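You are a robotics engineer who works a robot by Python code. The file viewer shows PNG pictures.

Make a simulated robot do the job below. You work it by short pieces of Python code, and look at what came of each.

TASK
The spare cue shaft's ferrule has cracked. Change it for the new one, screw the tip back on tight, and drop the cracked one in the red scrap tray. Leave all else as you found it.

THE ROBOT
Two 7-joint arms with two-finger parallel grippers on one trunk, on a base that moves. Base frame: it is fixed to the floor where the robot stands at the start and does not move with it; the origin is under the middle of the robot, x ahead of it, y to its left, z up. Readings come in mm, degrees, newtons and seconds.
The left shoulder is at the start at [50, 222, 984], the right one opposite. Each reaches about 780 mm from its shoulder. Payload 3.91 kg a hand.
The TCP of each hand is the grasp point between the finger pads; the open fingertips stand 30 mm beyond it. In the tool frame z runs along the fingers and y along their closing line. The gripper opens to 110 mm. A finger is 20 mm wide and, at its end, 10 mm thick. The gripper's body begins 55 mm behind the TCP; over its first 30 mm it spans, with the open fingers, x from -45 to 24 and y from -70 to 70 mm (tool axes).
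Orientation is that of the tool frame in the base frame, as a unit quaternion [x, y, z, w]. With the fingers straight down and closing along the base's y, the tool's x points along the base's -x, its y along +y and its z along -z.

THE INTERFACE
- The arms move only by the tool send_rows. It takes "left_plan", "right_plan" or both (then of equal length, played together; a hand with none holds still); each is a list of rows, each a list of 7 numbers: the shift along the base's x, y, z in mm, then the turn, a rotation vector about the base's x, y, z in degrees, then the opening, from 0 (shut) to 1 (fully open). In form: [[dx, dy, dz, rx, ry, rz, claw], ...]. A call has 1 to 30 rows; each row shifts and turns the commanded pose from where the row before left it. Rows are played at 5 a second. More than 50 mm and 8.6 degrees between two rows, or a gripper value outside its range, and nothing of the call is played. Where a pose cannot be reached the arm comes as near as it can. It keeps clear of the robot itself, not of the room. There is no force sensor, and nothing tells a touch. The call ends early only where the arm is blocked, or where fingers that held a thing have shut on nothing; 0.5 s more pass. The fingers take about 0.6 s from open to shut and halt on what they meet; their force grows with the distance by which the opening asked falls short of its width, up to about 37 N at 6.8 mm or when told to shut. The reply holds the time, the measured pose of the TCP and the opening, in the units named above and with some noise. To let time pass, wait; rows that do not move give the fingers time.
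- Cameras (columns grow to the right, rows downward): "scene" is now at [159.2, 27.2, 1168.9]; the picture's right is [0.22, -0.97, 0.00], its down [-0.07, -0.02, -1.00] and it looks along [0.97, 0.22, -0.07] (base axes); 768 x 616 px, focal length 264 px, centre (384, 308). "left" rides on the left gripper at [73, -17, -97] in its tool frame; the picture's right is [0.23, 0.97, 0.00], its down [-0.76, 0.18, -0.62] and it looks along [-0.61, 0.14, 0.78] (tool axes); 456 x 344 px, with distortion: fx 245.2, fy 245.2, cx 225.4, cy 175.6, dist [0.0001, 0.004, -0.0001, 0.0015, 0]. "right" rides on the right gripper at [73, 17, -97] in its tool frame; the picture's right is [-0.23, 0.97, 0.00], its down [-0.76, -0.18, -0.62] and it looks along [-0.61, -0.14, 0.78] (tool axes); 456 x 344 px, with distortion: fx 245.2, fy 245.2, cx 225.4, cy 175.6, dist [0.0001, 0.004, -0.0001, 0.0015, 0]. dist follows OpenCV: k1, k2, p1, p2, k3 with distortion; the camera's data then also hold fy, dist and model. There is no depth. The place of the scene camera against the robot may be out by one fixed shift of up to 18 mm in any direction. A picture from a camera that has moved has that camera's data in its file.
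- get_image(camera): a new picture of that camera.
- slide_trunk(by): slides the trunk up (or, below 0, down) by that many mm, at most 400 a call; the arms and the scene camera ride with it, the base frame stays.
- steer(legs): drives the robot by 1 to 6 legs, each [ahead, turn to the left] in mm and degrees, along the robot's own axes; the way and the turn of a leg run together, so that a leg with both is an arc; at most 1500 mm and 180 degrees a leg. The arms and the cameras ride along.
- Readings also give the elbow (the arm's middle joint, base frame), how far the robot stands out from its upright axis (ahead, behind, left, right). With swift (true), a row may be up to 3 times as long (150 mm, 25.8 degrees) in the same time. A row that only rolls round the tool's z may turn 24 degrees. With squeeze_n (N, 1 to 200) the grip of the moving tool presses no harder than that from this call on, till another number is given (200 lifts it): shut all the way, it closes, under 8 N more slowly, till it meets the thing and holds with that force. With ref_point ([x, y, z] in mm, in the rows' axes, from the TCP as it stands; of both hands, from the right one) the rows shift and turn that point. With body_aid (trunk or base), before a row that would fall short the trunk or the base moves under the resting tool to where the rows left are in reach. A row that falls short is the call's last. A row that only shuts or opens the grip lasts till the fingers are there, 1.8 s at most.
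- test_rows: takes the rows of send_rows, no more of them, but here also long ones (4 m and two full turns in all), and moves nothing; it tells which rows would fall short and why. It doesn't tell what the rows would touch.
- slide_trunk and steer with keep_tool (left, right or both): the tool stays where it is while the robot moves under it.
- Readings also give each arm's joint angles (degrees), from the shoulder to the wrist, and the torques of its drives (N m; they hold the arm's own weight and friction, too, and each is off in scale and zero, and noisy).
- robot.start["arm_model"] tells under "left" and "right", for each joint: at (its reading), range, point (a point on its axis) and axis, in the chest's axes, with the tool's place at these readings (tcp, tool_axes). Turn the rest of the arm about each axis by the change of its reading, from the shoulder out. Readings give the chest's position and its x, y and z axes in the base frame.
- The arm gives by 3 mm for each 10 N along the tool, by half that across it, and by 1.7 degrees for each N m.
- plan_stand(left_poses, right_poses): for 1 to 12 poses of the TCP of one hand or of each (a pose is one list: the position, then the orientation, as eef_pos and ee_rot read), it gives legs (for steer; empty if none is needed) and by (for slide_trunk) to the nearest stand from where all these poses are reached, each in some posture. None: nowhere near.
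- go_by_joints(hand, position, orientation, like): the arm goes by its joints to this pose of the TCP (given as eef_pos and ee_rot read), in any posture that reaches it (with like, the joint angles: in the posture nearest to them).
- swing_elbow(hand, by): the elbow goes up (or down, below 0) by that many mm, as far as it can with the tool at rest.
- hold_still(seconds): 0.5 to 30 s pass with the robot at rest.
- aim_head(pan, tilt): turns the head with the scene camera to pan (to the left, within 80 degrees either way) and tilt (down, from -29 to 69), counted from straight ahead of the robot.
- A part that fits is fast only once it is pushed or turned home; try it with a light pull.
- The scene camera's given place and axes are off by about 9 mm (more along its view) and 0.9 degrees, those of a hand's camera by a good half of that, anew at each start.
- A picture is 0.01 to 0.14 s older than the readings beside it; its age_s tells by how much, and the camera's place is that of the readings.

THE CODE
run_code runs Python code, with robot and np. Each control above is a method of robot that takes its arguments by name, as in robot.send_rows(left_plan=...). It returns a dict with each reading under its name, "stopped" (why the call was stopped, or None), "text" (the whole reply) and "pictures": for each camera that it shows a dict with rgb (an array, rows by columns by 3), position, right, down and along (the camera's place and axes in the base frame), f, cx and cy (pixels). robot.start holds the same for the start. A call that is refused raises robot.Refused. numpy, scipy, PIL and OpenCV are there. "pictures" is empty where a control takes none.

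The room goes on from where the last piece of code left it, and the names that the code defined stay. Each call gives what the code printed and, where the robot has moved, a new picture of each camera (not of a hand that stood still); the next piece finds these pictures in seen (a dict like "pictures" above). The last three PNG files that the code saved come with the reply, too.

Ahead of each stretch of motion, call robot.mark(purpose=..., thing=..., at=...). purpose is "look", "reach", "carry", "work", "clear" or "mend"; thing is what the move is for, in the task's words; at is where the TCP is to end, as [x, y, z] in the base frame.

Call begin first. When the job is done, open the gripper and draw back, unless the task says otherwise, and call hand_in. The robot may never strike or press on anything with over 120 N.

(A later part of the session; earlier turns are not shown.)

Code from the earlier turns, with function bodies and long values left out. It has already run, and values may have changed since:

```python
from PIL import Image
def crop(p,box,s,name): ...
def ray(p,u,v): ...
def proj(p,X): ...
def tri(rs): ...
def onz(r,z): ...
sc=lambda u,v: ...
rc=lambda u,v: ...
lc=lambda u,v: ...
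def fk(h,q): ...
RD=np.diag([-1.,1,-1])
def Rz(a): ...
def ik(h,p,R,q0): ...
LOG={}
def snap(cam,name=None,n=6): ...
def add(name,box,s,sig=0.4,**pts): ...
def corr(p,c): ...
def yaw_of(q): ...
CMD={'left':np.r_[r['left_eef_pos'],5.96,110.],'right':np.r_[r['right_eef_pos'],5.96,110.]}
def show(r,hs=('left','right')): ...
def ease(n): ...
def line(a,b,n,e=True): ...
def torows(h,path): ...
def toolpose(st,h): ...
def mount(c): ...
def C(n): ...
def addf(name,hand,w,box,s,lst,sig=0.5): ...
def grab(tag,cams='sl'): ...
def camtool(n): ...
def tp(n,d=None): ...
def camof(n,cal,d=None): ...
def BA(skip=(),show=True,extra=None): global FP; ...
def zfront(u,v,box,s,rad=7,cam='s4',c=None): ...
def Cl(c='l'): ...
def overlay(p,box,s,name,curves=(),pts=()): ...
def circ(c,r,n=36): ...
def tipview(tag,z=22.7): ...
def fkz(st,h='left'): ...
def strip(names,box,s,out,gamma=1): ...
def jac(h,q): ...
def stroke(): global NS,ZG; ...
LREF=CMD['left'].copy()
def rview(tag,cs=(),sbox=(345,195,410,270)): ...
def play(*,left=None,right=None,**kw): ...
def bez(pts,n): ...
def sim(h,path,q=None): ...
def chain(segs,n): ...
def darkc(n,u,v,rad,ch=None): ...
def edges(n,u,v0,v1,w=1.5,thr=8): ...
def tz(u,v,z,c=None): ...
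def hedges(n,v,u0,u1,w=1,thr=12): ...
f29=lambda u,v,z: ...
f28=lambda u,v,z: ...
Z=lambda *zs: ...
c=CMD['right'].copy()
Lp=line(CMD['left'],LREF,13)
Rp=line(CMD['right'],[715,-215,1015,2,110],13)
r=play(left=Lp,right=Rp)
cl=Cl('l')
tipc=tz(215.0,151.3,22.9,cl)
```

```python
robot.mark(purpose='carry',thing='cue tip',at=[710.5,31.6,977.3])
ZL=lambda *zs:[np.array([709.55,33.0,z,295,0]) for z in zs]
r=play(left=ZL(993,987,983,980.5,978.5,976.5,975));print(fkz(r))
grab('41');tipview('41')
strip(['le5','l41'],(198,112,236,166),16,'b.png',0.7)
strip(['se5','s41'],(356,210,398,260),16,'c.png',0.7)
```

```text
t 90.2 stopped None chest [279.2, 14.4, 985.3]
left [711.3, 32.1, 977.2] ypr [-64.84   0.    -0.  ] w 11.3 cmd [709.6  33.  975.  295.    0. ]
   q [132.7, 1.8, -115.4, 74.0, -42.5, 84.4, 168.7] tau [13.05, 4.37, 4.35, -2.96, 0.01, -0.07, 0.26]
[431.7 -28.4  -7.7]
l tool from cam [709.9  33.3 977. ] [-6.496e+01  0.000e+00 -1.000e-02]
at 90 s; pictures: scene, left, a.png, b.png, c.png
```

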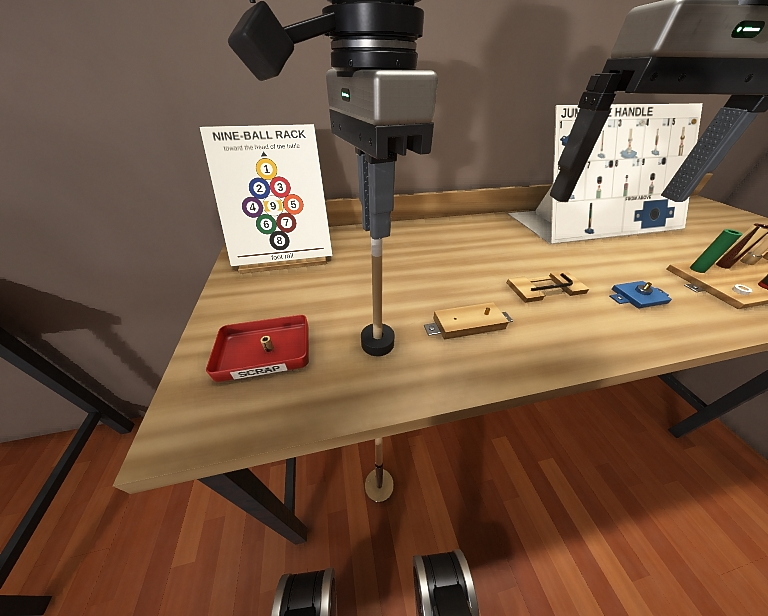

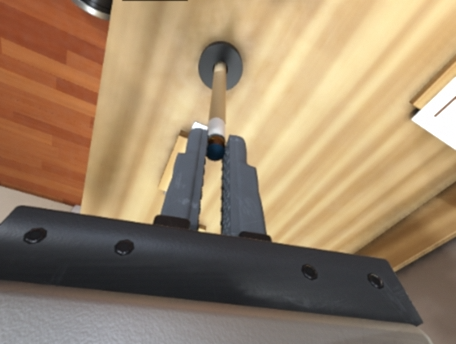

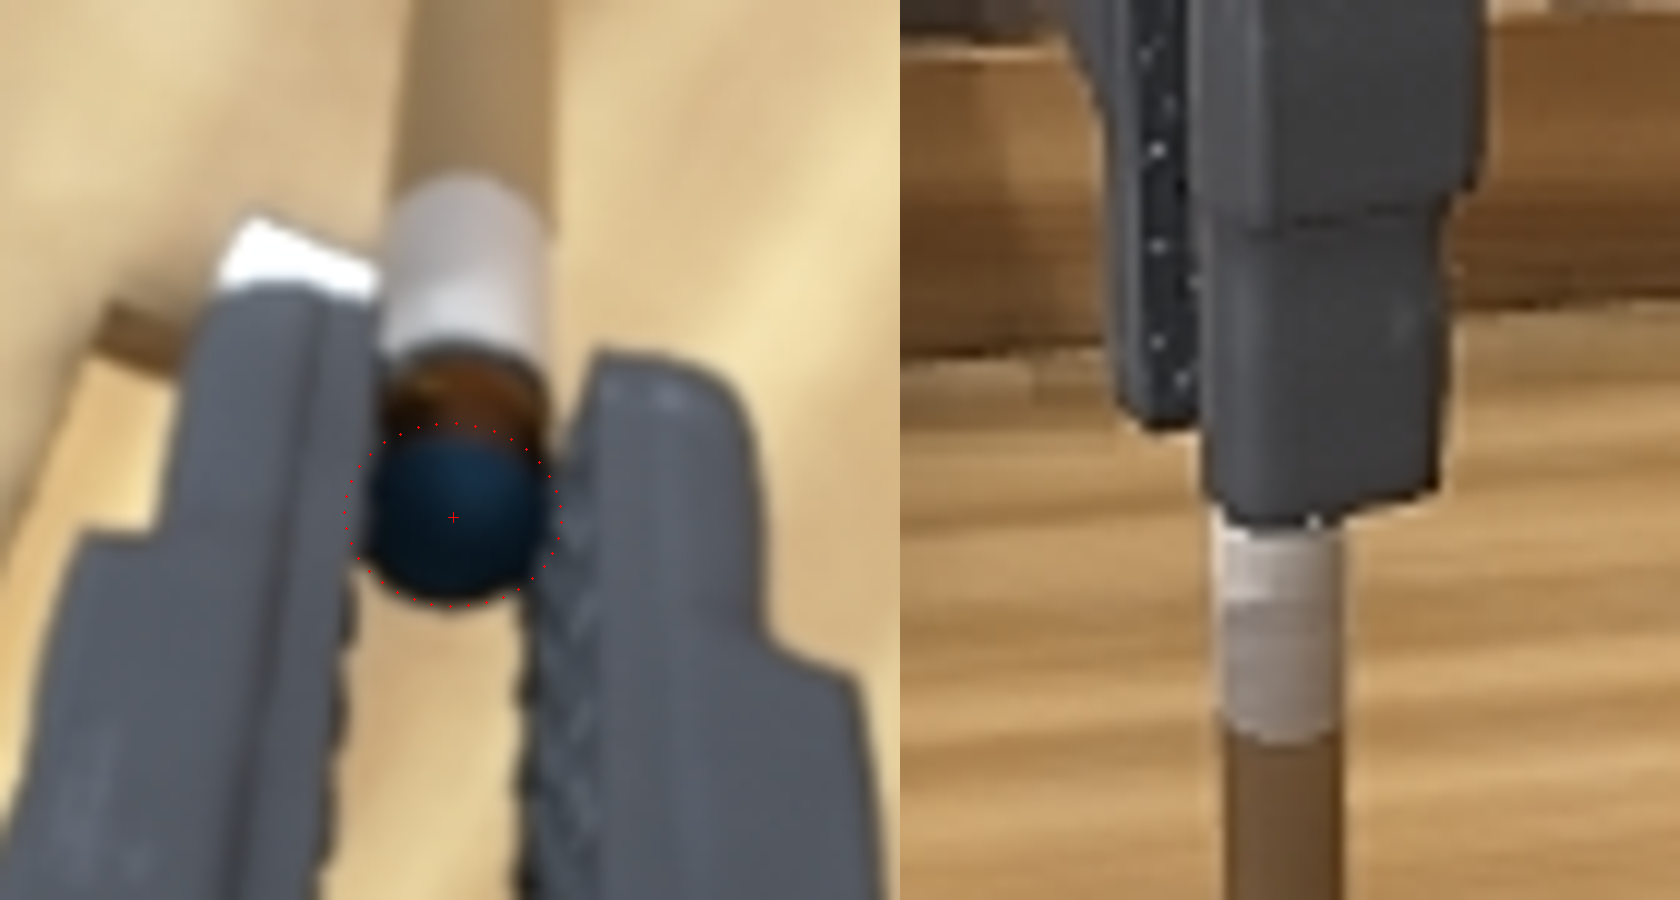

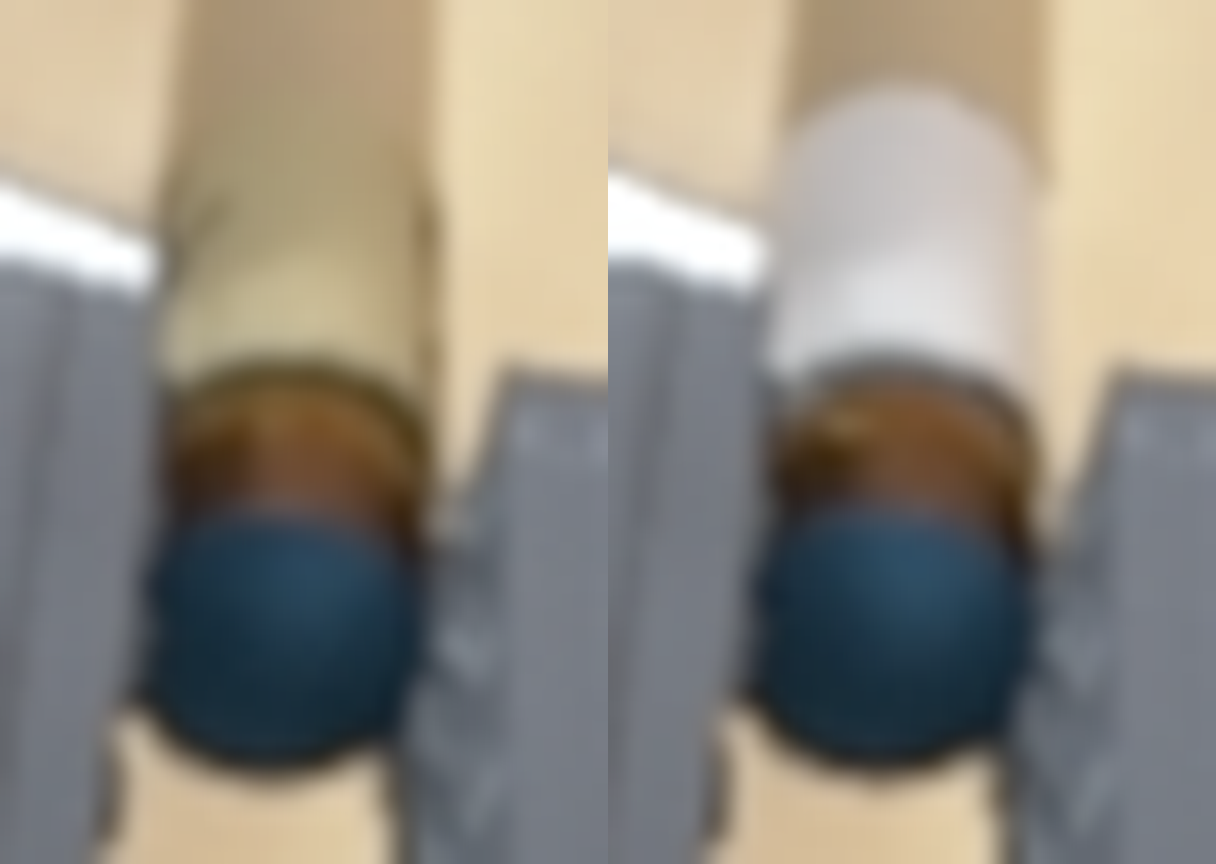

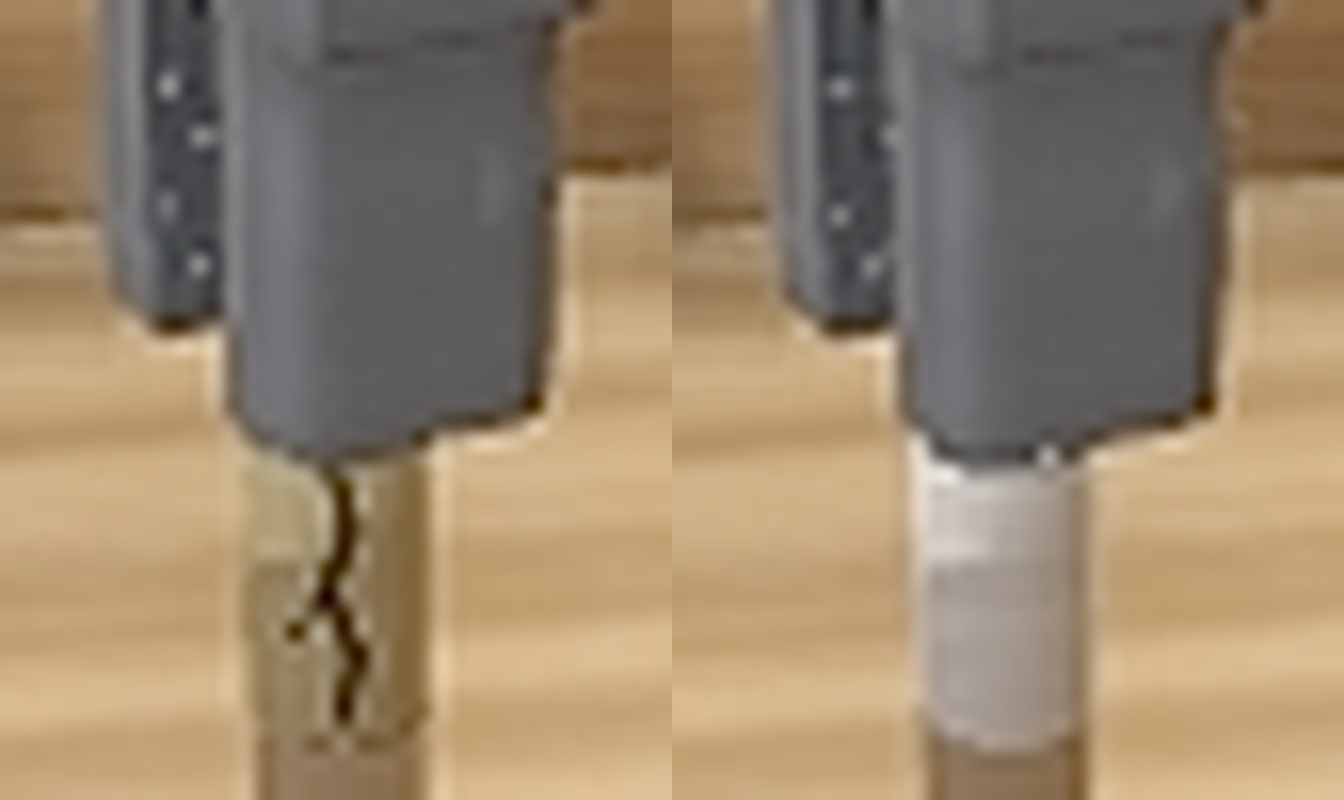

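```python
robot.mark(purpose='work',thing='cue tip',at=[710.5,31.6,976.6])
c=CMD['left'].copy()
r=play(left=line(c,c+[-0.15,-0.2,-0.7,-335,0],14,e=False));print(fkz(r))
grab('42')
c=CMD['left'].copy()
r=play(left=line(c,c+[0,0,4.7,0,0],2));print(fkz(r))
grab('43')
strip(['l41','l42','l43'],(198,112,236,166),14,'b.png',0.7)
for n in('l41','l42','l43'): edges(n,215.6,112,165,1.5,14)
```

```text
t 93.5 stopped None chest [278.3, 14.9, 983.9]
left [709.7, 32.6, 977.7] ypr [-4.013e+01 -3.000e-02 -2.500e-01] w 11.2 cmd [709.4  32.8 974.3 -40.    0. ]
   q [110.5, 5.6, -82.6, 74.2, -72.3, 103.8, -153.9] tau [14.02, 2.39, 6.02, -0.79, -0.04, 0.31, 0.18]
[431.8 -28.1  -7.1]
l tool from cam [709.8  33.4 977.4] [-4.006e+01 -3.000e-02 -2.700e-01]
t 94.1 stopped None chest [278.8, 15.0, 983.6]
left [710.1, 32.5, 977.8] ypr [-40.13   0.08  -0.22] w 11.2 cmd [709.4  32.8 979.  -40.    0. ]
   q [110.5, 5.5, -82.6, 74.1, -72.3, 104.0, -153.9] tau [19.81, 3.12, 9.85, -1.94, 0.05, 0.38, 0.19]
[431.6 -28.   -7.2]
l tool from cam [710.1  33.3 977.4] [-40.02   0.08  -0.22]
l41 215.6 [(117.1, 42), (127.75, 20), (133.4, 107), (143.35, 18), (160.3, 112)]
l42 215.6 [(117.45, 47), (128.0, 28), (133.7, 110), (138.75, 22), (143.25, 22), (160.3, 112)]
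l43 215.6 [(117.45, 48), (128.15, 29), (133.7, 115), (138.75, 20), (143.3, 22), (160.3, 115)]
at 94 s; pictures: scene, left, b.png
```

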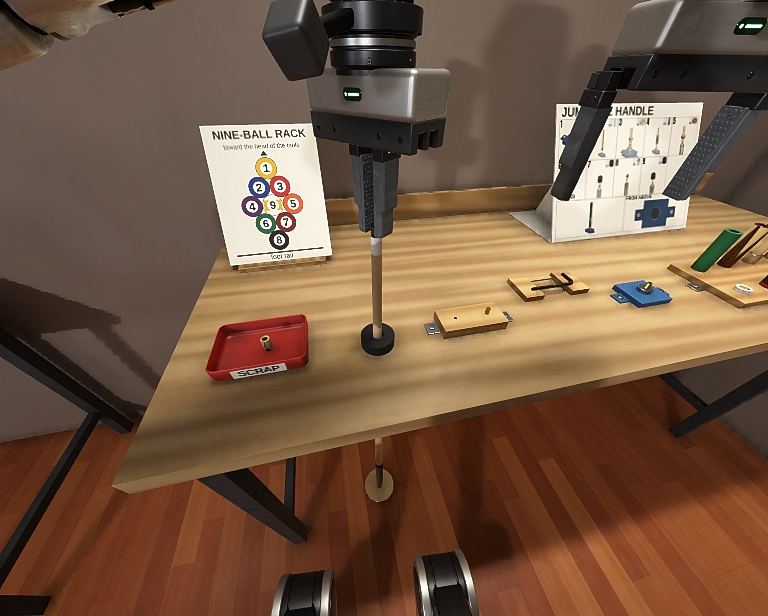

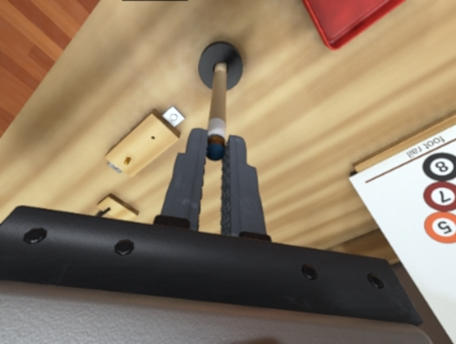

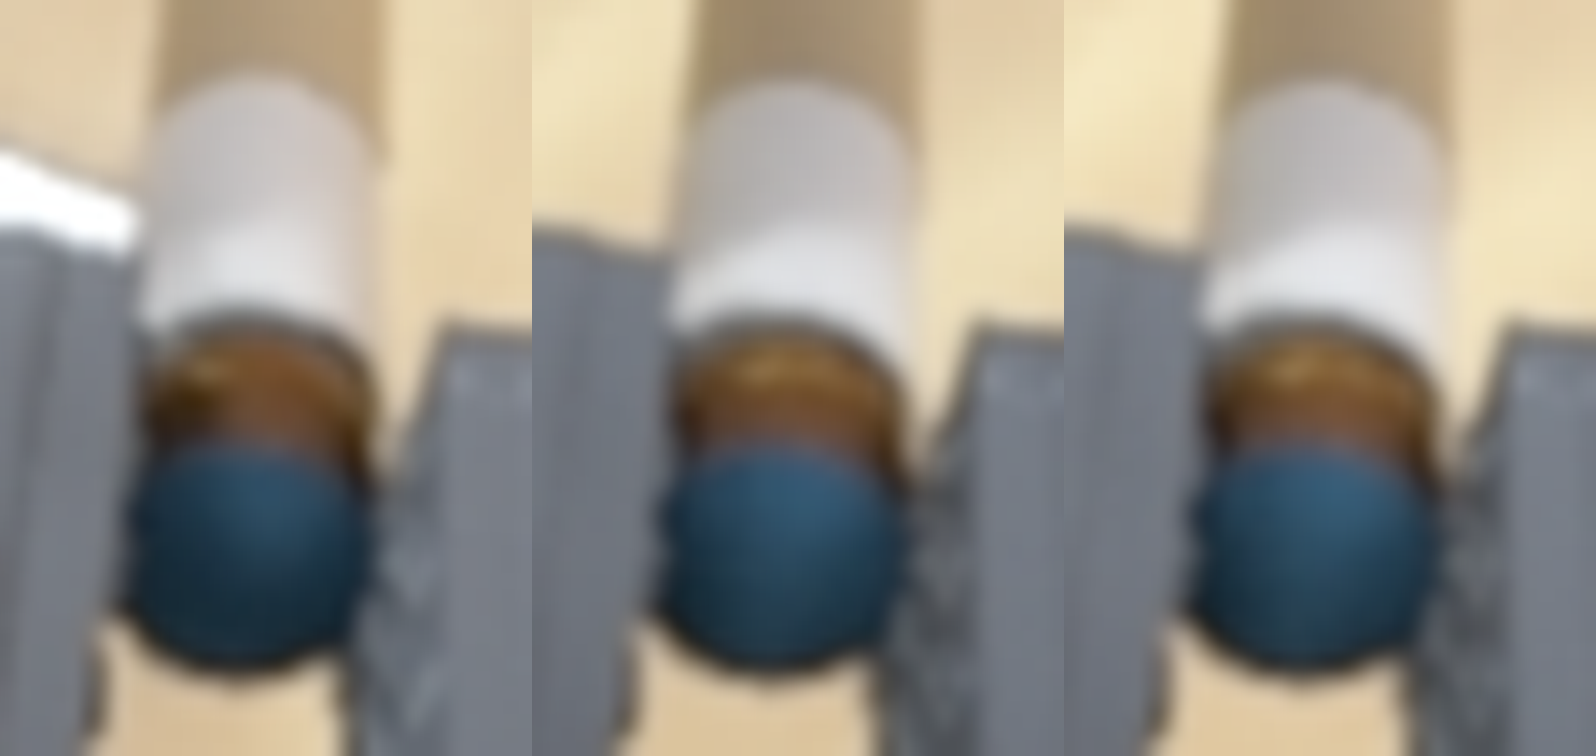

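```python
NI=1;ZI=977.1
def windfwd():
    global NI,ZI
    ZI-=0.5;NI+=1
    robot.mark(purpose='work',thing='cue tip',at=[710.5,31.6,ZI-.5])
    c=CMD['left'].copy();c[2]=ZI
    c2=c.copy();c2[4]=24
    r=play(left=[c,c2]+line(c2,[709.3,32.7,ZI,295,24],14,e=False),quiet=True)
    grab('w%d'%NI);return r
def instroke():
    r=windfwd()
    if r['stopped']: return False
    c=CMD['left'].copy();c[4]=0
    r=play(left=[c]+line(c,c+[0,0,-1.2,-335,0],14,e=False))
    grab('i%d'%NI);print(NI,fkz(r));edges('li%d'%NI,215.6,112,165,1.5,30)
    return (not r['stopped']) and r['left_joint torques'][6]>0.08
for i in range(2):
    if not instroke():break
strip(['lw2','li2','lw3','li3'][:2*(NI-1)],(200,112,232,166),14,'b.png',0.7)
```

```text
l tool from cam [710.7  32.4 976.9] [-6.46e+01 -2.00e-02  4.00e-02]
t 101.7 stopped None chest [278.4, 15.0, 984.1]
left [709.3, 32.5, 977.2] ypr [-39.88  -0.15   0.07] w 11.4 cmd [709.3  32.7 975.4 -40.    0. ]
   q [110.7, 5.6, -83.0, 74.4, -72.2, 103.7, -153.7] tau [14.55, 2.83, 7.13, -0.66, -0.04, 0.09, 0.16]
l tool from cam [708.6  31.6 976.4] [-4.001e+01 -1.000e-01 -2.000e-02]
2 [431.4 -27.7  -8. ]
li2 215.6 [(118.45, 42), (134.65, 101), (161.0, 125)]
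l tool from cam [711.9  33.7 975.6] [-64.65  -0.21  -0.07]
t 109.2 stopped None chest [278.9, 14.7, 985.1]
left [709.8, 32.9, 975.7] ypr [-39.99   0.04  -0.11] w 11.5 cmd [709.3  32.7 974.9 -40.    0. ]
   q [109.5, 5.5, -81.6, 74.4, -73.4, 104.5, -153.7] tau [14.96, 2.95, 6.59, -0.26, -0.03, 0.25, 0.19]
l tool from cam [711.   33.6 975.7] [-40.14   0.13  -0.13]
3 [431.6 -28.   -9.5]
li3 215.6 [(119.05, 38), (135.2, 100), (138.85, 30), (160.75, 114)]
at 109 s; pictures: scene, b.png
```

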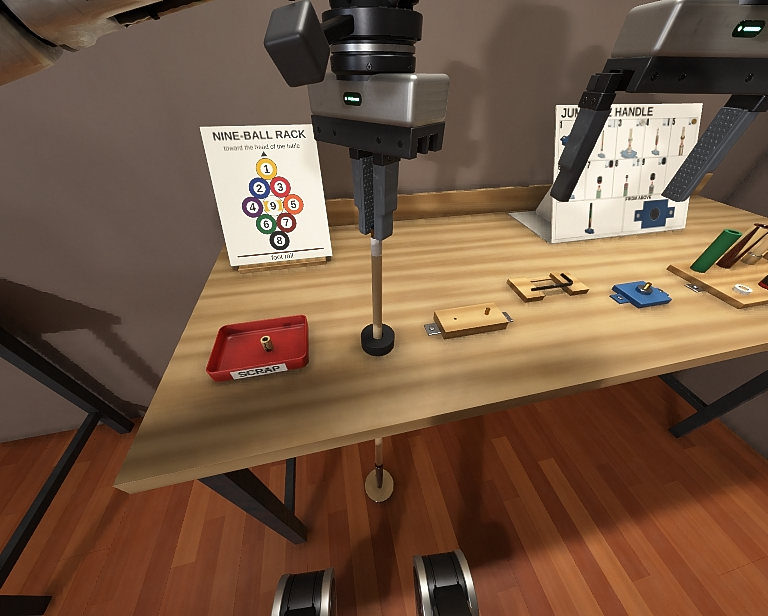

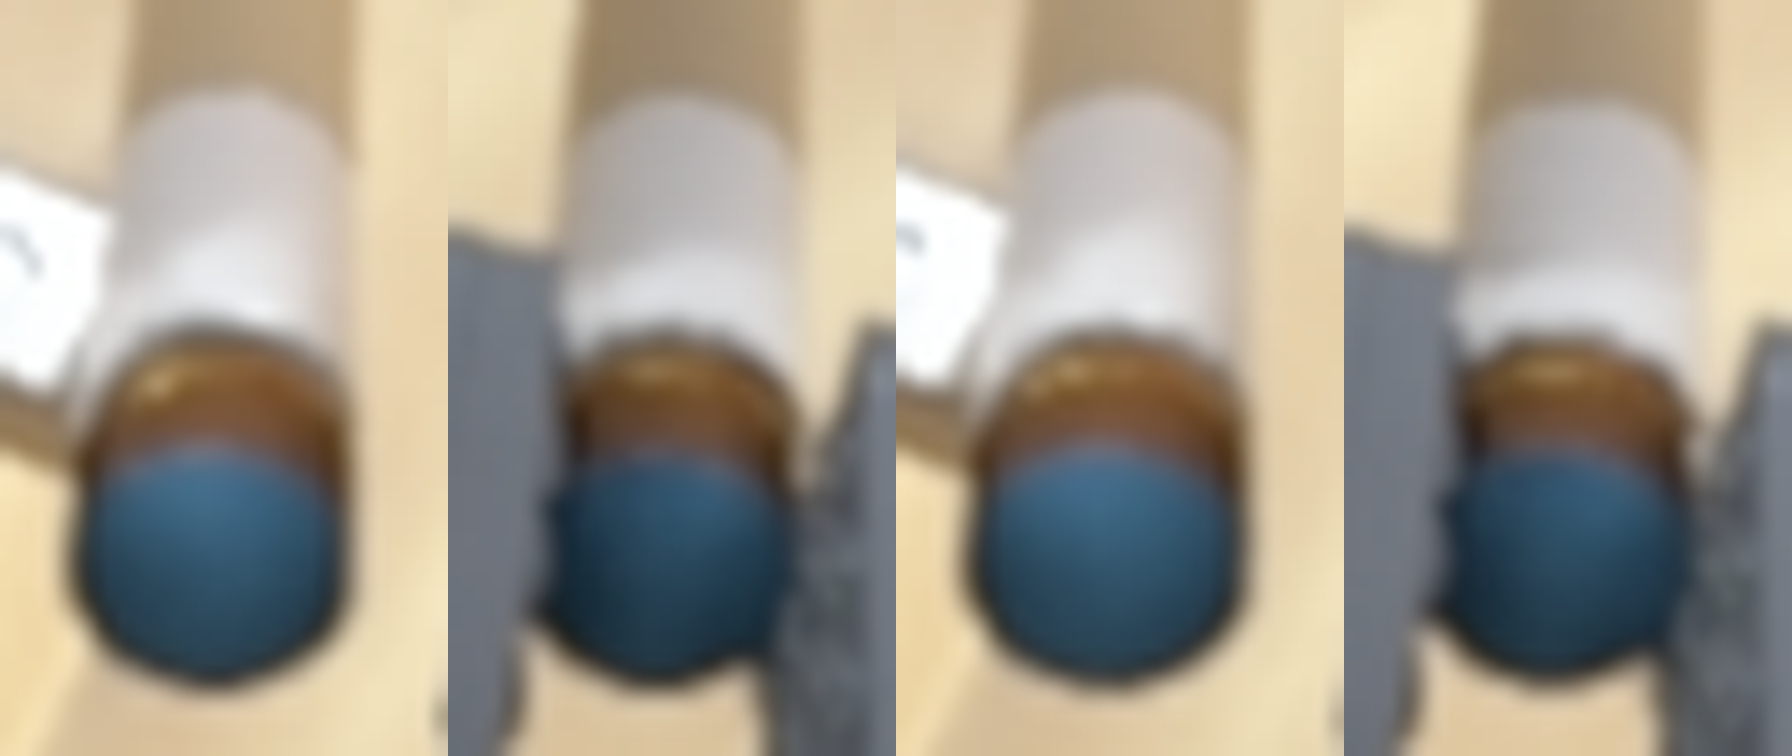

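```python
for i in range(2):
    ZI-=0.1
    if not instroke():break
strip(['lw4','li4','lw5','li5'][:2*(NI-3)],(200,112,232,166),14,'b.png',0.7)
```

```text
l tool from cam [711.9  32.9 975.3] [-64.66  -0.18   0.08]
t 116.8 stopped None chest [278.0, 14.6, 984.5]
left [710.2, 32.6, 974.5] ypr [-3.988e+01  2.500e-01 -3.000e-02] w 11.4 cmd [709.3  32.7 974.3 -40.    0. ]
   q [110.0, 5.4, -82.2, 74.2, -72.8, 104.3, -153.6] tau [15.95, 3.55, 7.23, -0.36, -0.05, 0.35, 0.19]
l tool from cam [710.2  32.8 975.6] [-39.87   0.19  -0.04]
4 [431.3 -28.2  -8.9]
li4 215.6 [(119.05, 37), (135.6, 105), (160.4, 110)]
l tool from cam [709.8  32.6 975.4] [-6.47e+01 -5.00e-02 -2.00e-02]
t 124.2 stopped None chest [277.6, 15.2, 983.7]
left [709.5, 32.5, 974.5] ypr [-39.99  -0.07  -0.15] w 11.2 cmd [709.3  32.7 973.7 -40.    0. ]
   q [109.3, 5.5, -81.4, 74.6, -73.7, 104.6, -153.3] tau [16.7, 1.57, 7.29, -1.0, 0.02, 0.38, 0.16]
l tool from cam [711.4  33.1 974.7] [-3.992e+01  2.000e-02 -1.900e-01]
5 [431.4 -28.1 -10.1]
li5 215.6 [(119.7, 35), (131.45, 31), (136.25, 103), (160.85, 113)]
at 124 s; pictures: scene, b.png
```

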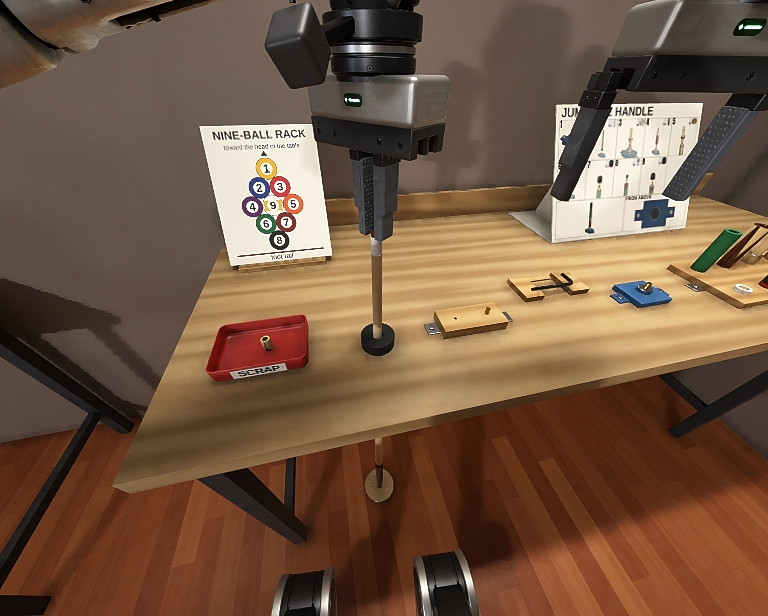

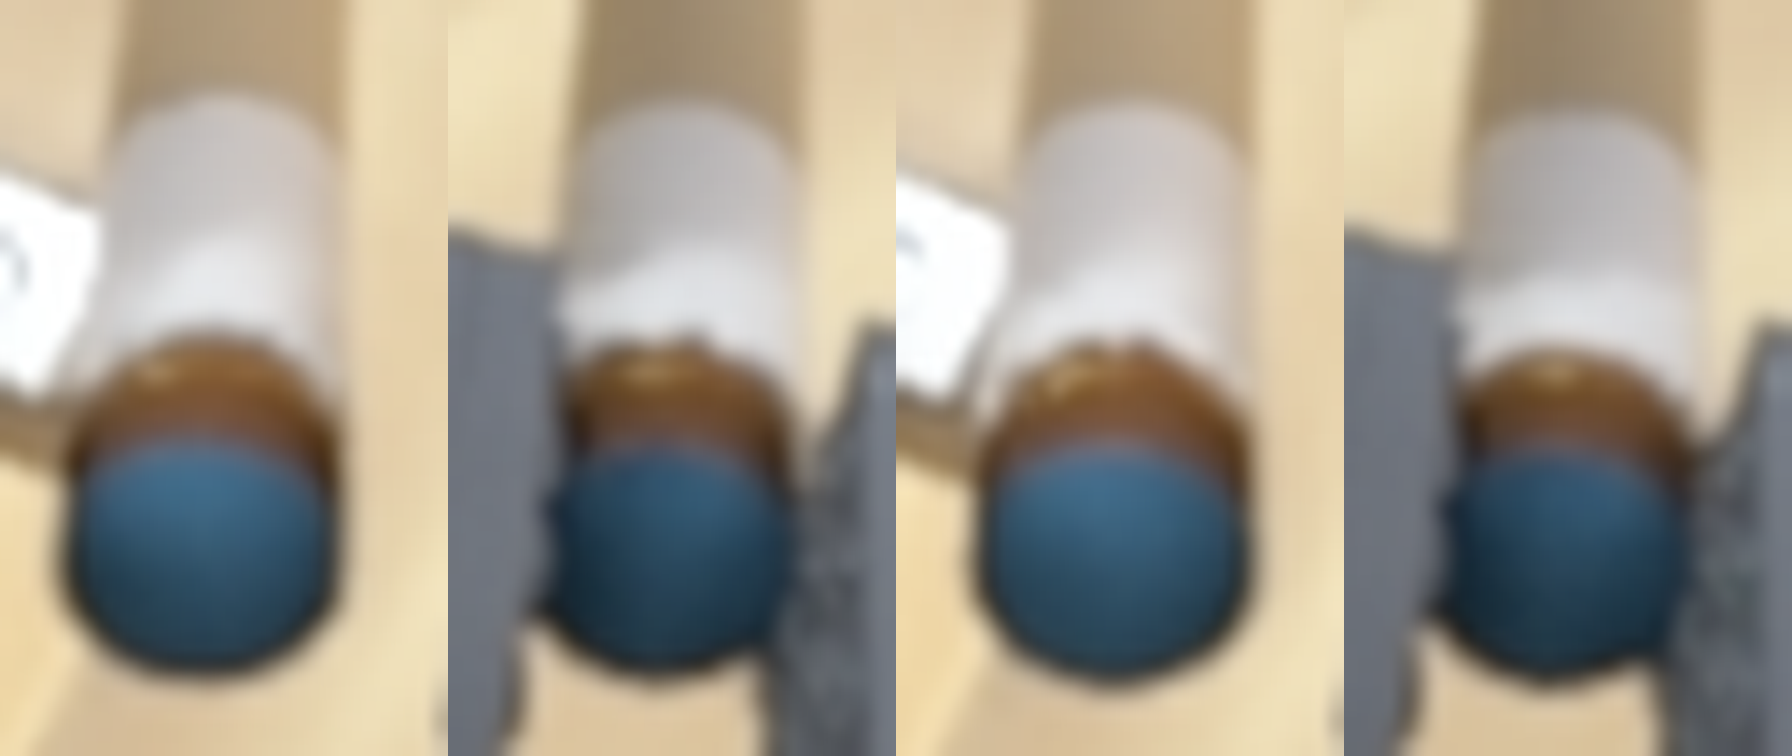

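```python
r=windfwd()
c=CMD['left'].copy();c[4]=0
first=[c]
for k in range(7):
    c=CMD['left'].copy();c[4]=0
    r=play(left=first+line(c,c+[0,0,-0.1,-44,0],2,e=False),quiet=True);first=[]
    y=yaw_of(r['left_ee_rot'])[0];lag=(y-CMD['left'][3]+180)%360-180
    print(k,CMD['left'][3],'lag',round(lag,2),'w',r['left_width'],r['left_joint torques'],fkz(r))
    if r['stopped'] or r['left_joint torques'][6]<0.06: break
grab('50');tipview('50');edges('l50',215.6,112,165,1.5,30)
```

```text
l tool from cam [711.2  33.8 974.2] [-6.453e+01 -5.000e-02 -5.000e-02]
0 251.0 lag 0.2 w 11.1 [15.18, 4.82, 5.52, -3.09, 0.39, 0.4, 0.29] [431.4 -28.1  -9.6]
1 207.0 lag 0.29 w 11.1 [15.54, 4.02, 6.63, -2.59, 0.45, 0.58, 0.17] [431.5 -28.6 -10.1]
2 163.0 lag 0.45 w 11.1 [15.33, 4.71, 6.66, -1.81, 0.31, 0.94, 0.11] [431.9 -28.4  -9.6]
3 119.0 lag 0.33 w 11.1 [15.35, 4.28, 6.97, -1.59, 0.38, 0.95, 0.13] [431.4 -28.4 -10.3]
4 75.0 lag 0.3 w 12.1 [15.73, 1.55, 7.81, -1.01, 0.76, 0.48, 0.0] [431.2 -27.8 -10. ]
l tool from cam [712.4  33.4 974. ] [75.28 -0.2  -0.1 ]
l50 215.6 [(116.6, 33), (133.55, 69), (157.95, 63)]
at 133 s; pictures: scene, left, a.png
```

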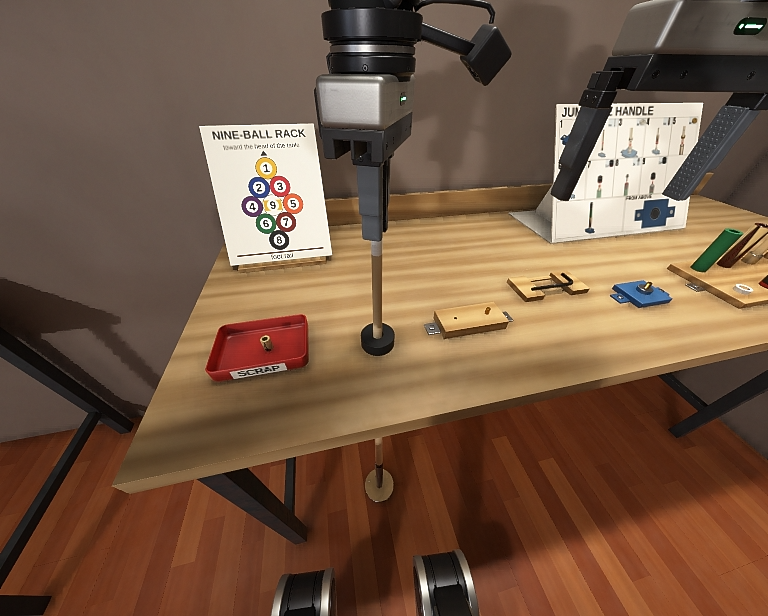

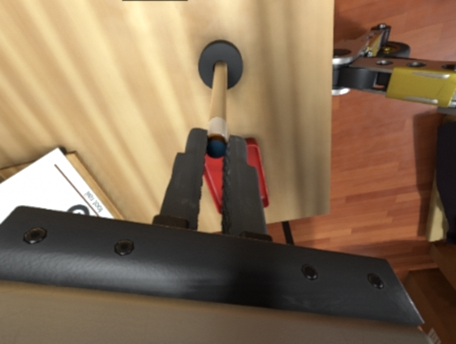

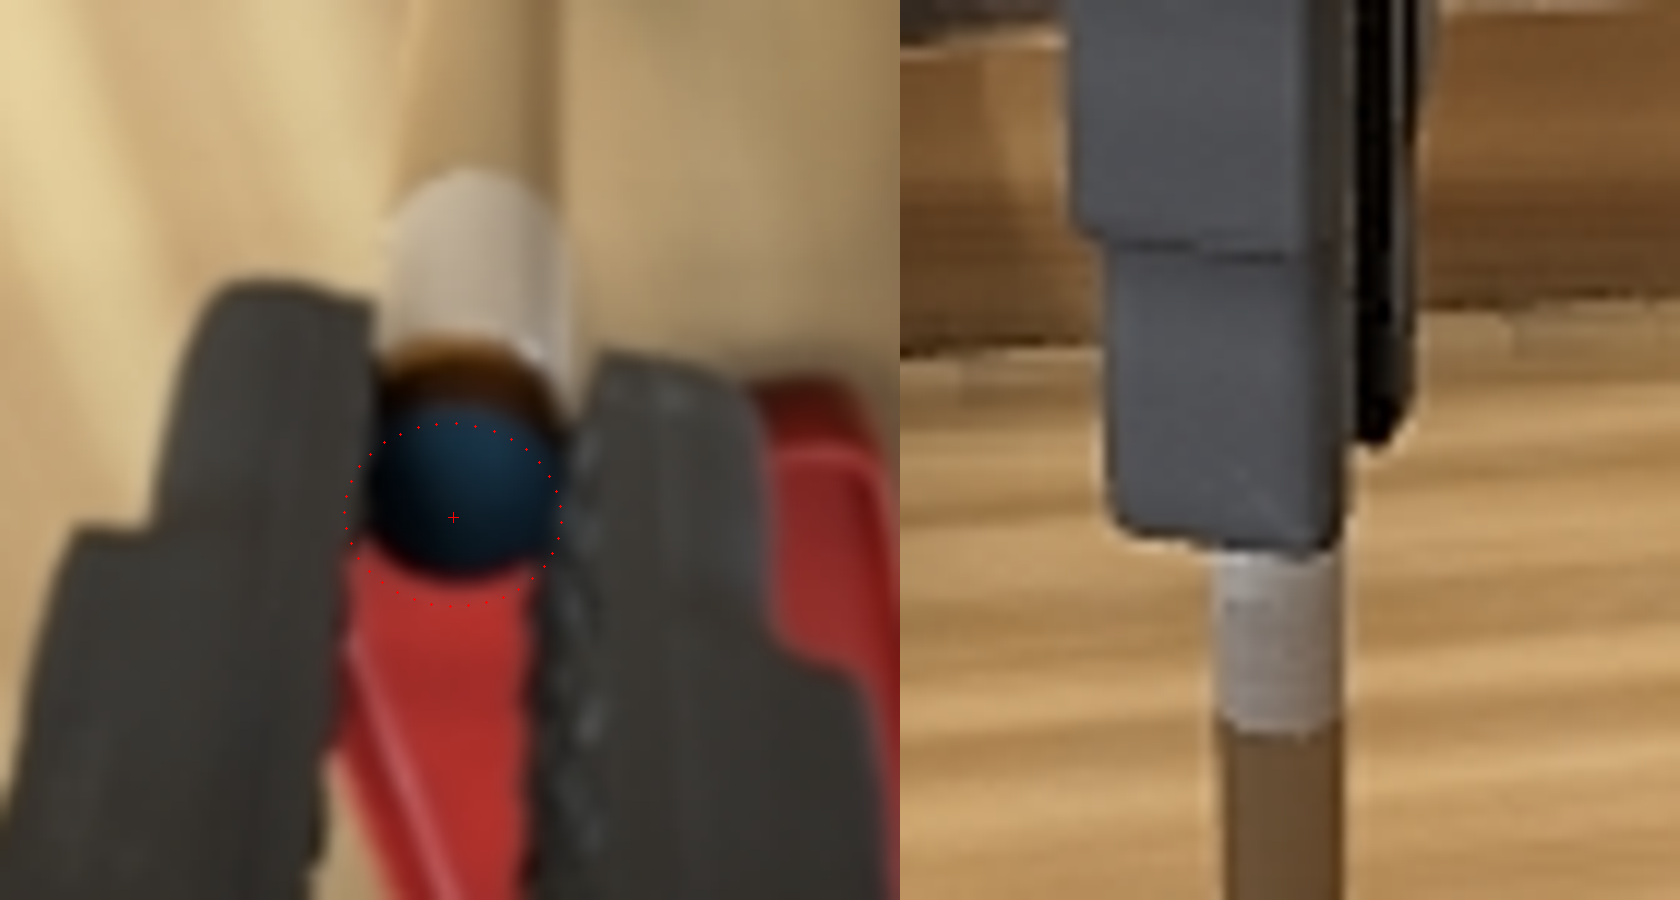

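```python
robot.mark(purpose='work',thing='cue tip',at=[710.5,31.6,974])
c=CMD['left'].copy()
r=play(left=line(c,c+[0,0,0,-30,0],3,e=False))
grab('51');tipview('51');edges('l51',215.6,108,165,1.5,30)
```

```text
t 134.2 stopped None chest [278.8, 14.5, 984.3]
left [710.0, 31.7, 973.7] ypr [45.54 -0.24 -0.27] w 12.0 cmd [709.3  32.7 973.9  45.    0. ]
   q [114.7, 6.0, -89.1, 74.8, -67.1, 99.1, -69.5] tau [15.47, 1.99, 7.64, -1.02, 0.54, 0.71, 0.05]
l tool from cam [710.6  32.2 974.6] [45.51 -0.16 -0.22]
l51 215.6 [(133.85, 52), (159.5, 106)]
at 134 s; pictures: scene, left, a.png
```

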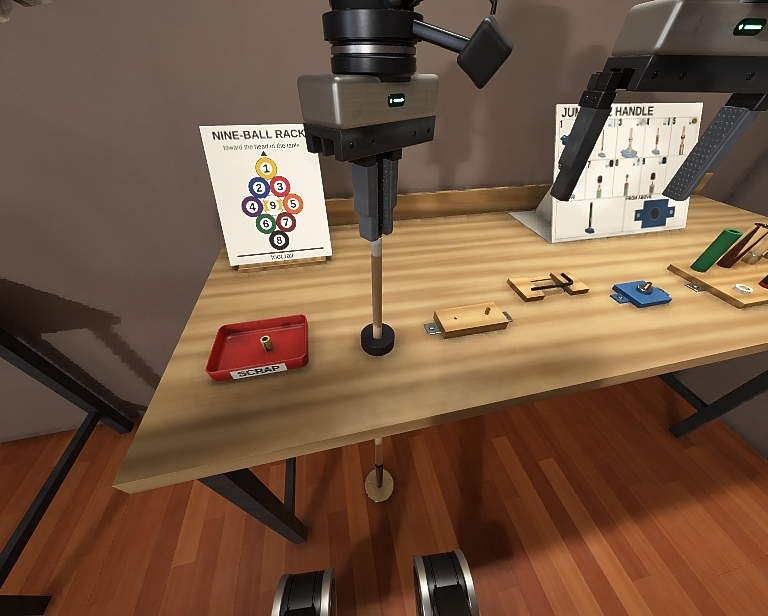

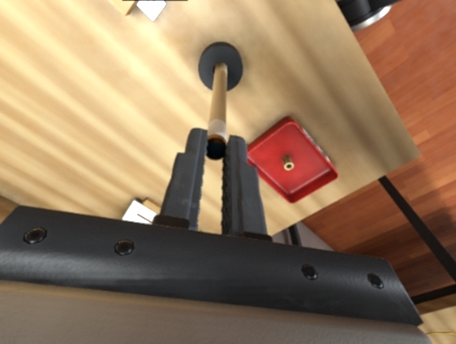

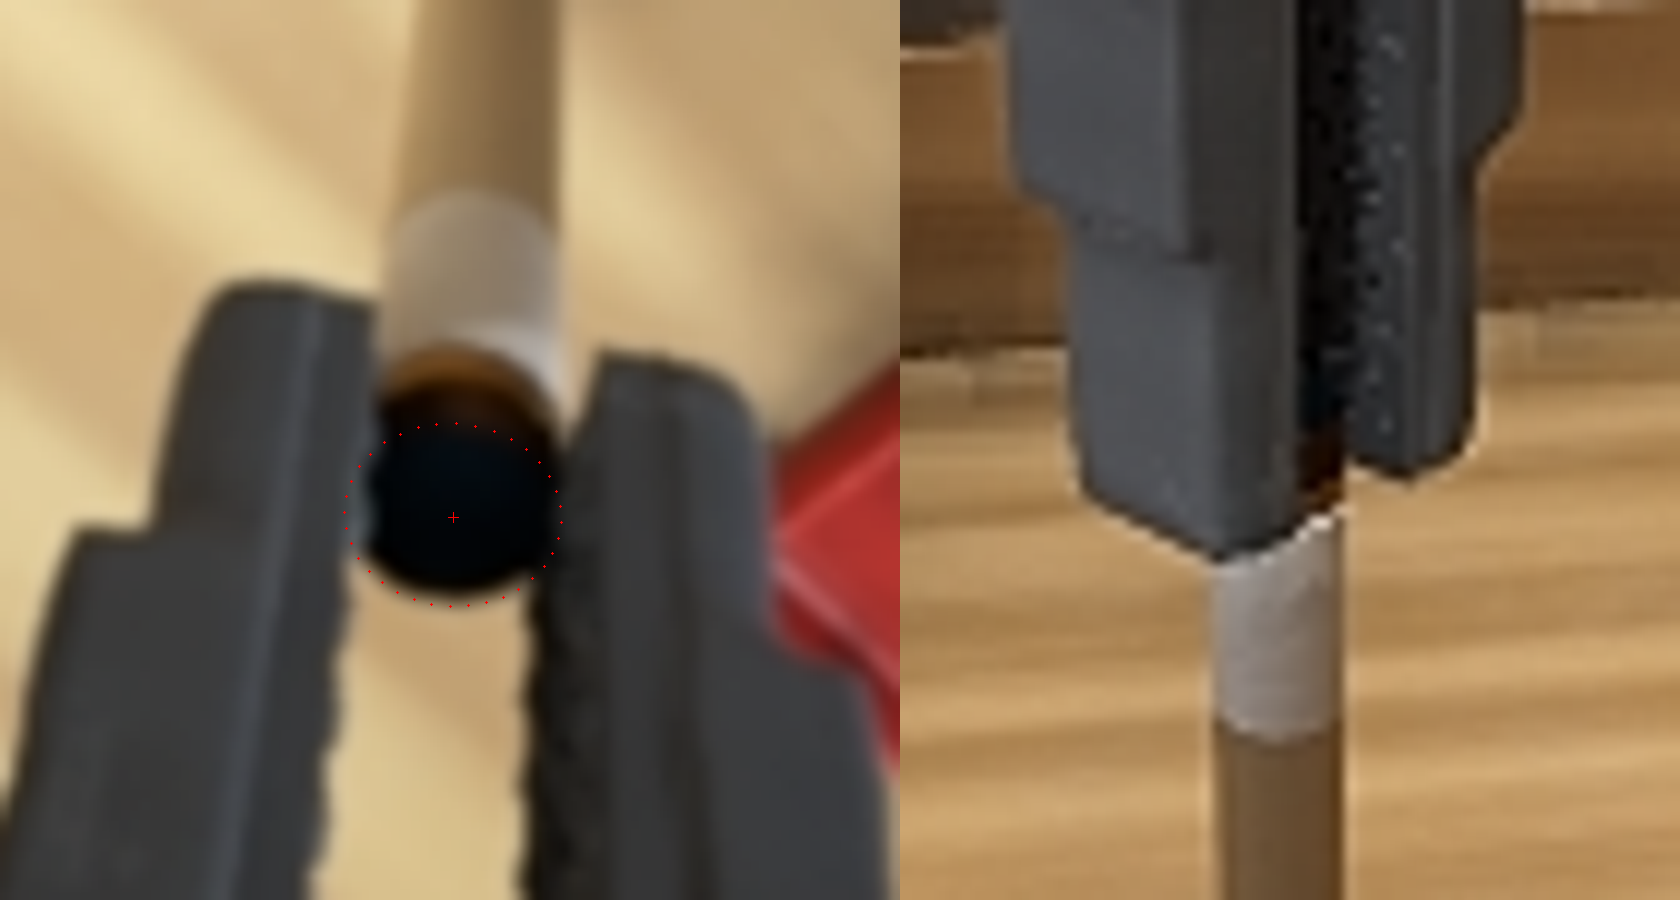

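```python
robot.mark(purpose='clear',thing='cue tip',at=[700,110,1025])
c=CMD['left'].copy();c[4]=40
up=np.array([709.3,32.7,1000,45,70])
r=play(left=[c]+line(c,up,3)+bez([up,[709,33,1025,45,90],[700,110,1025,45,110]],5))
grab('52','sl')
strip(['s3','s52'],(364,218,390,262),22,'b.png',0.8)
for n in('s3','s4','s52'): edges(n,376,220,260,1.5,20)
a=LOG['s2']['f32'];b=LOG['s52']['f32']
Image.fromarray(np.vstack([a[100:400,180:],b[100:400,180:]]).astype(np.uint8)).resize((1176,1200),Image.BICUBIC).save('c.png')
```

```text
t 136.6 stopped None chest [278.6, 14.7, 984.1]
left [700.7, 111.8, 1025.0] ypr [45.13 -0.15 -0.06] w 110.0 cmd [ 700.  110. 1025.   45.  110.]
   q [121.6, 17.9, -90.3, 79.4, -61.6, 104.1, -75.8] tau [15.13, 1.34, 7.27, -2.14, 0.11, 0.21, 0.33]
l tool from cam [ 700.2  112.2 1025.2] [45.23 -0.18 -0.05]
s3 376 [(221.65, 38), (224.55, 48), (230.4, 89), (234.35, 34), (235.8, 50), (237.5, 102), (242.95, 23), (246.05, 37), (247.55, 48)]
s4 376 [(221.65, 41), (224.3, 49), (230.2, 34), (234.35, 32), (235.8, 50), (237.5, 99), (243.0, 22), (246.05, 39), (247.55, 48)]
s52 376 [(225.35, 51), (230.5, 114), (235.3, 44), (236.4, 54), (238.0, 180), (239.85, 37), (242.1, 25), (244.5, 31), (255.5, 76)]
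at 137 s; pictures: scene, left, b.png, c.png
```

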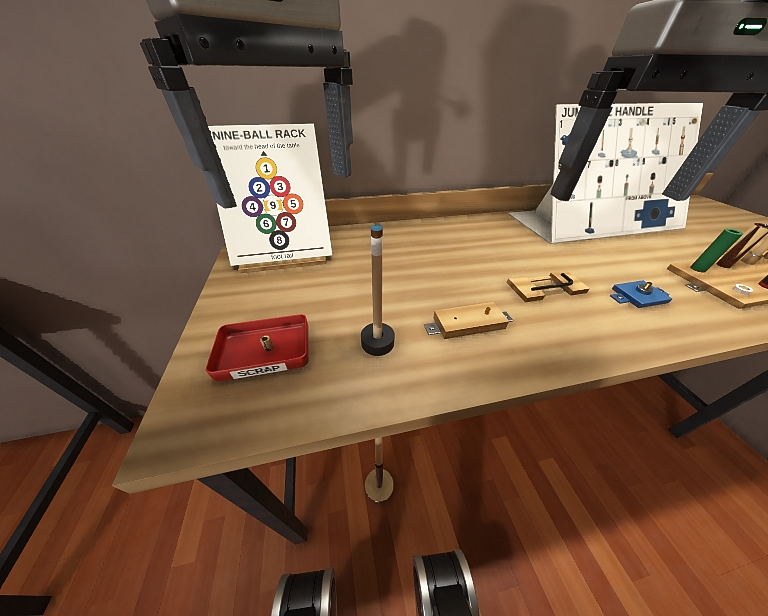

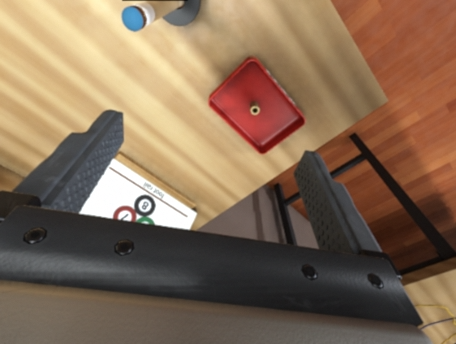

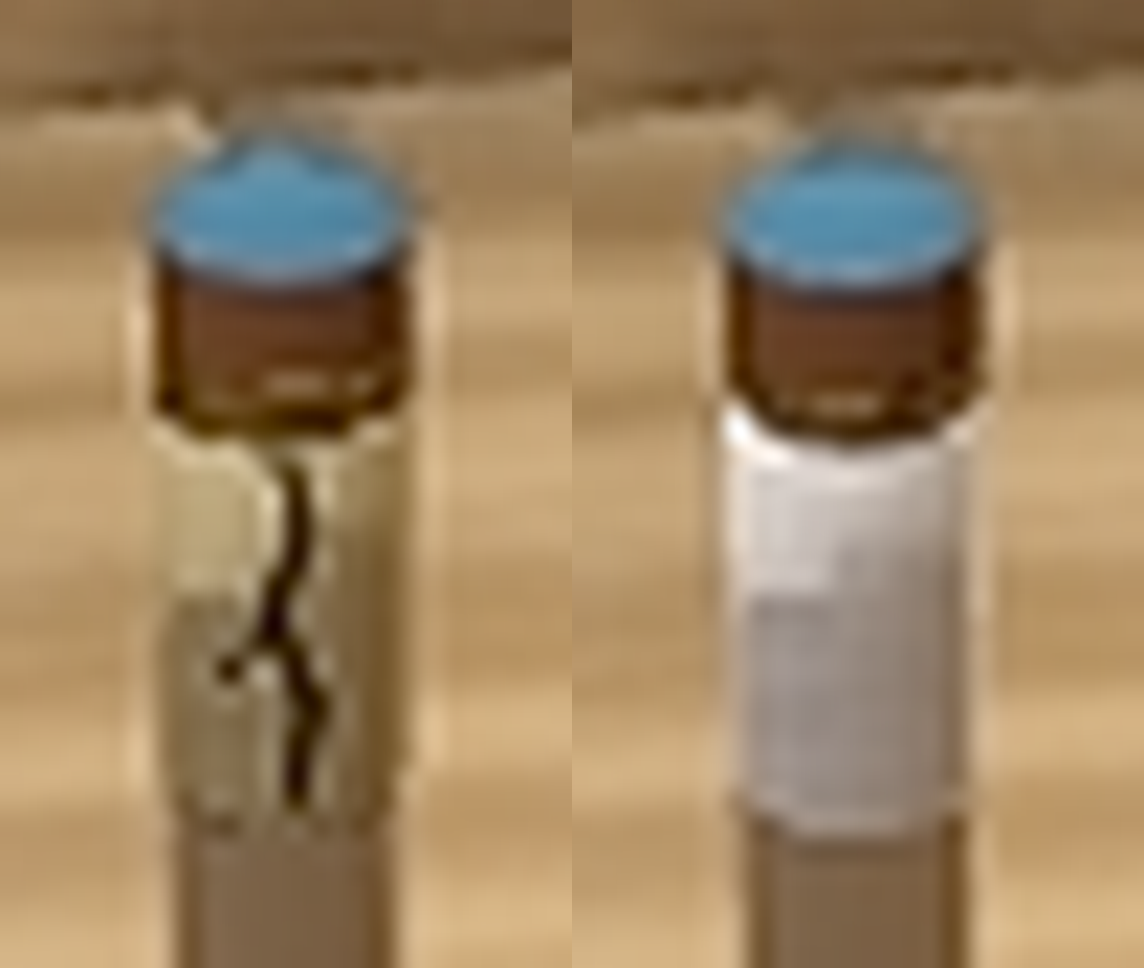

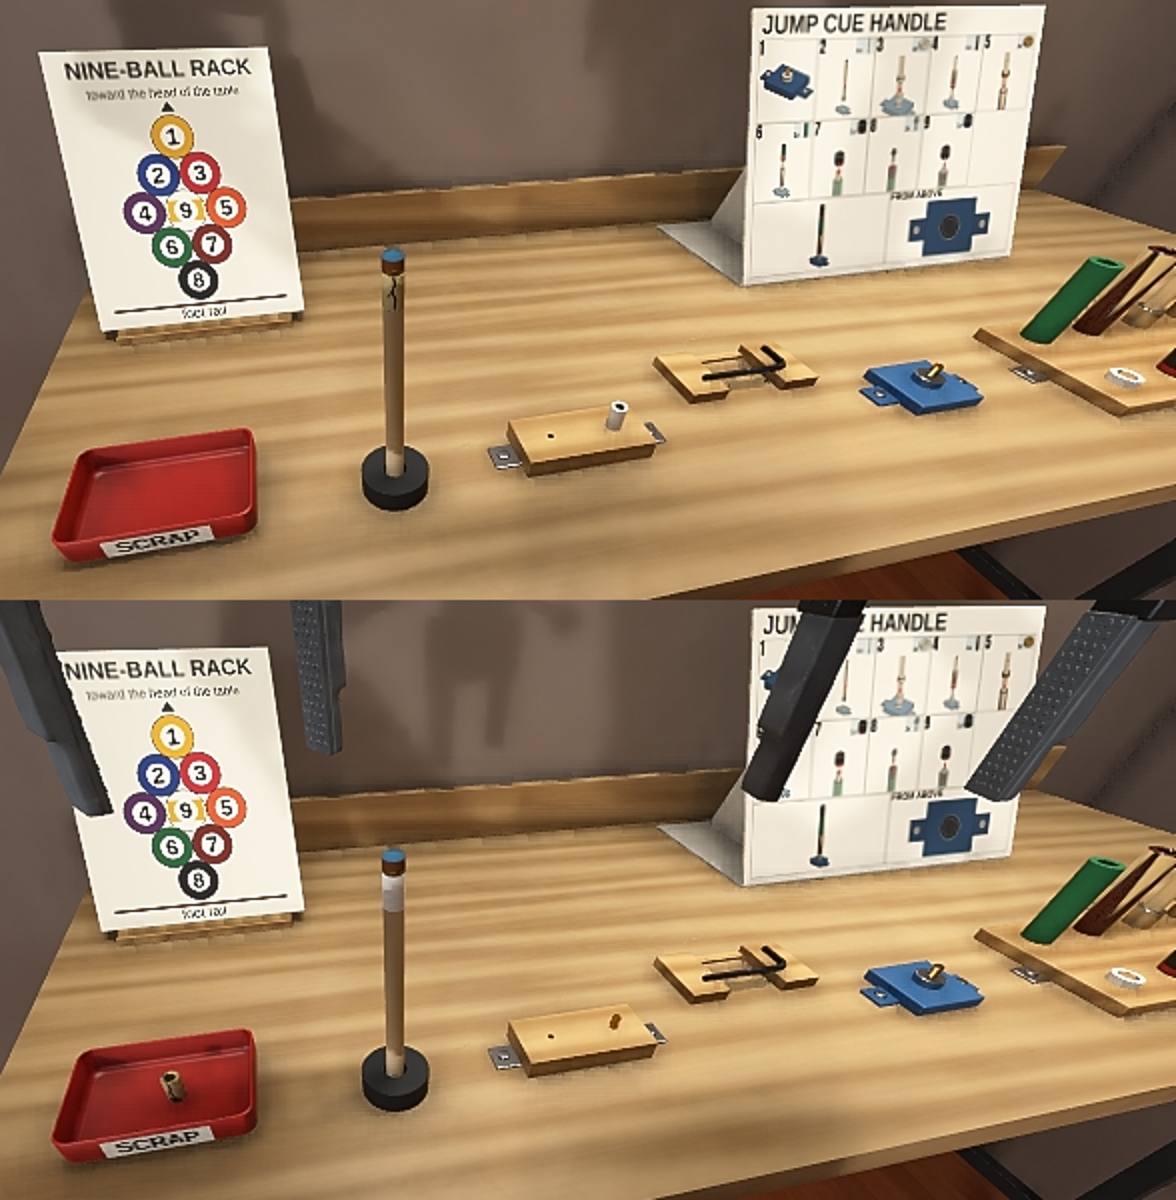

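Request:
hand_in()

```text
Handed in.
```

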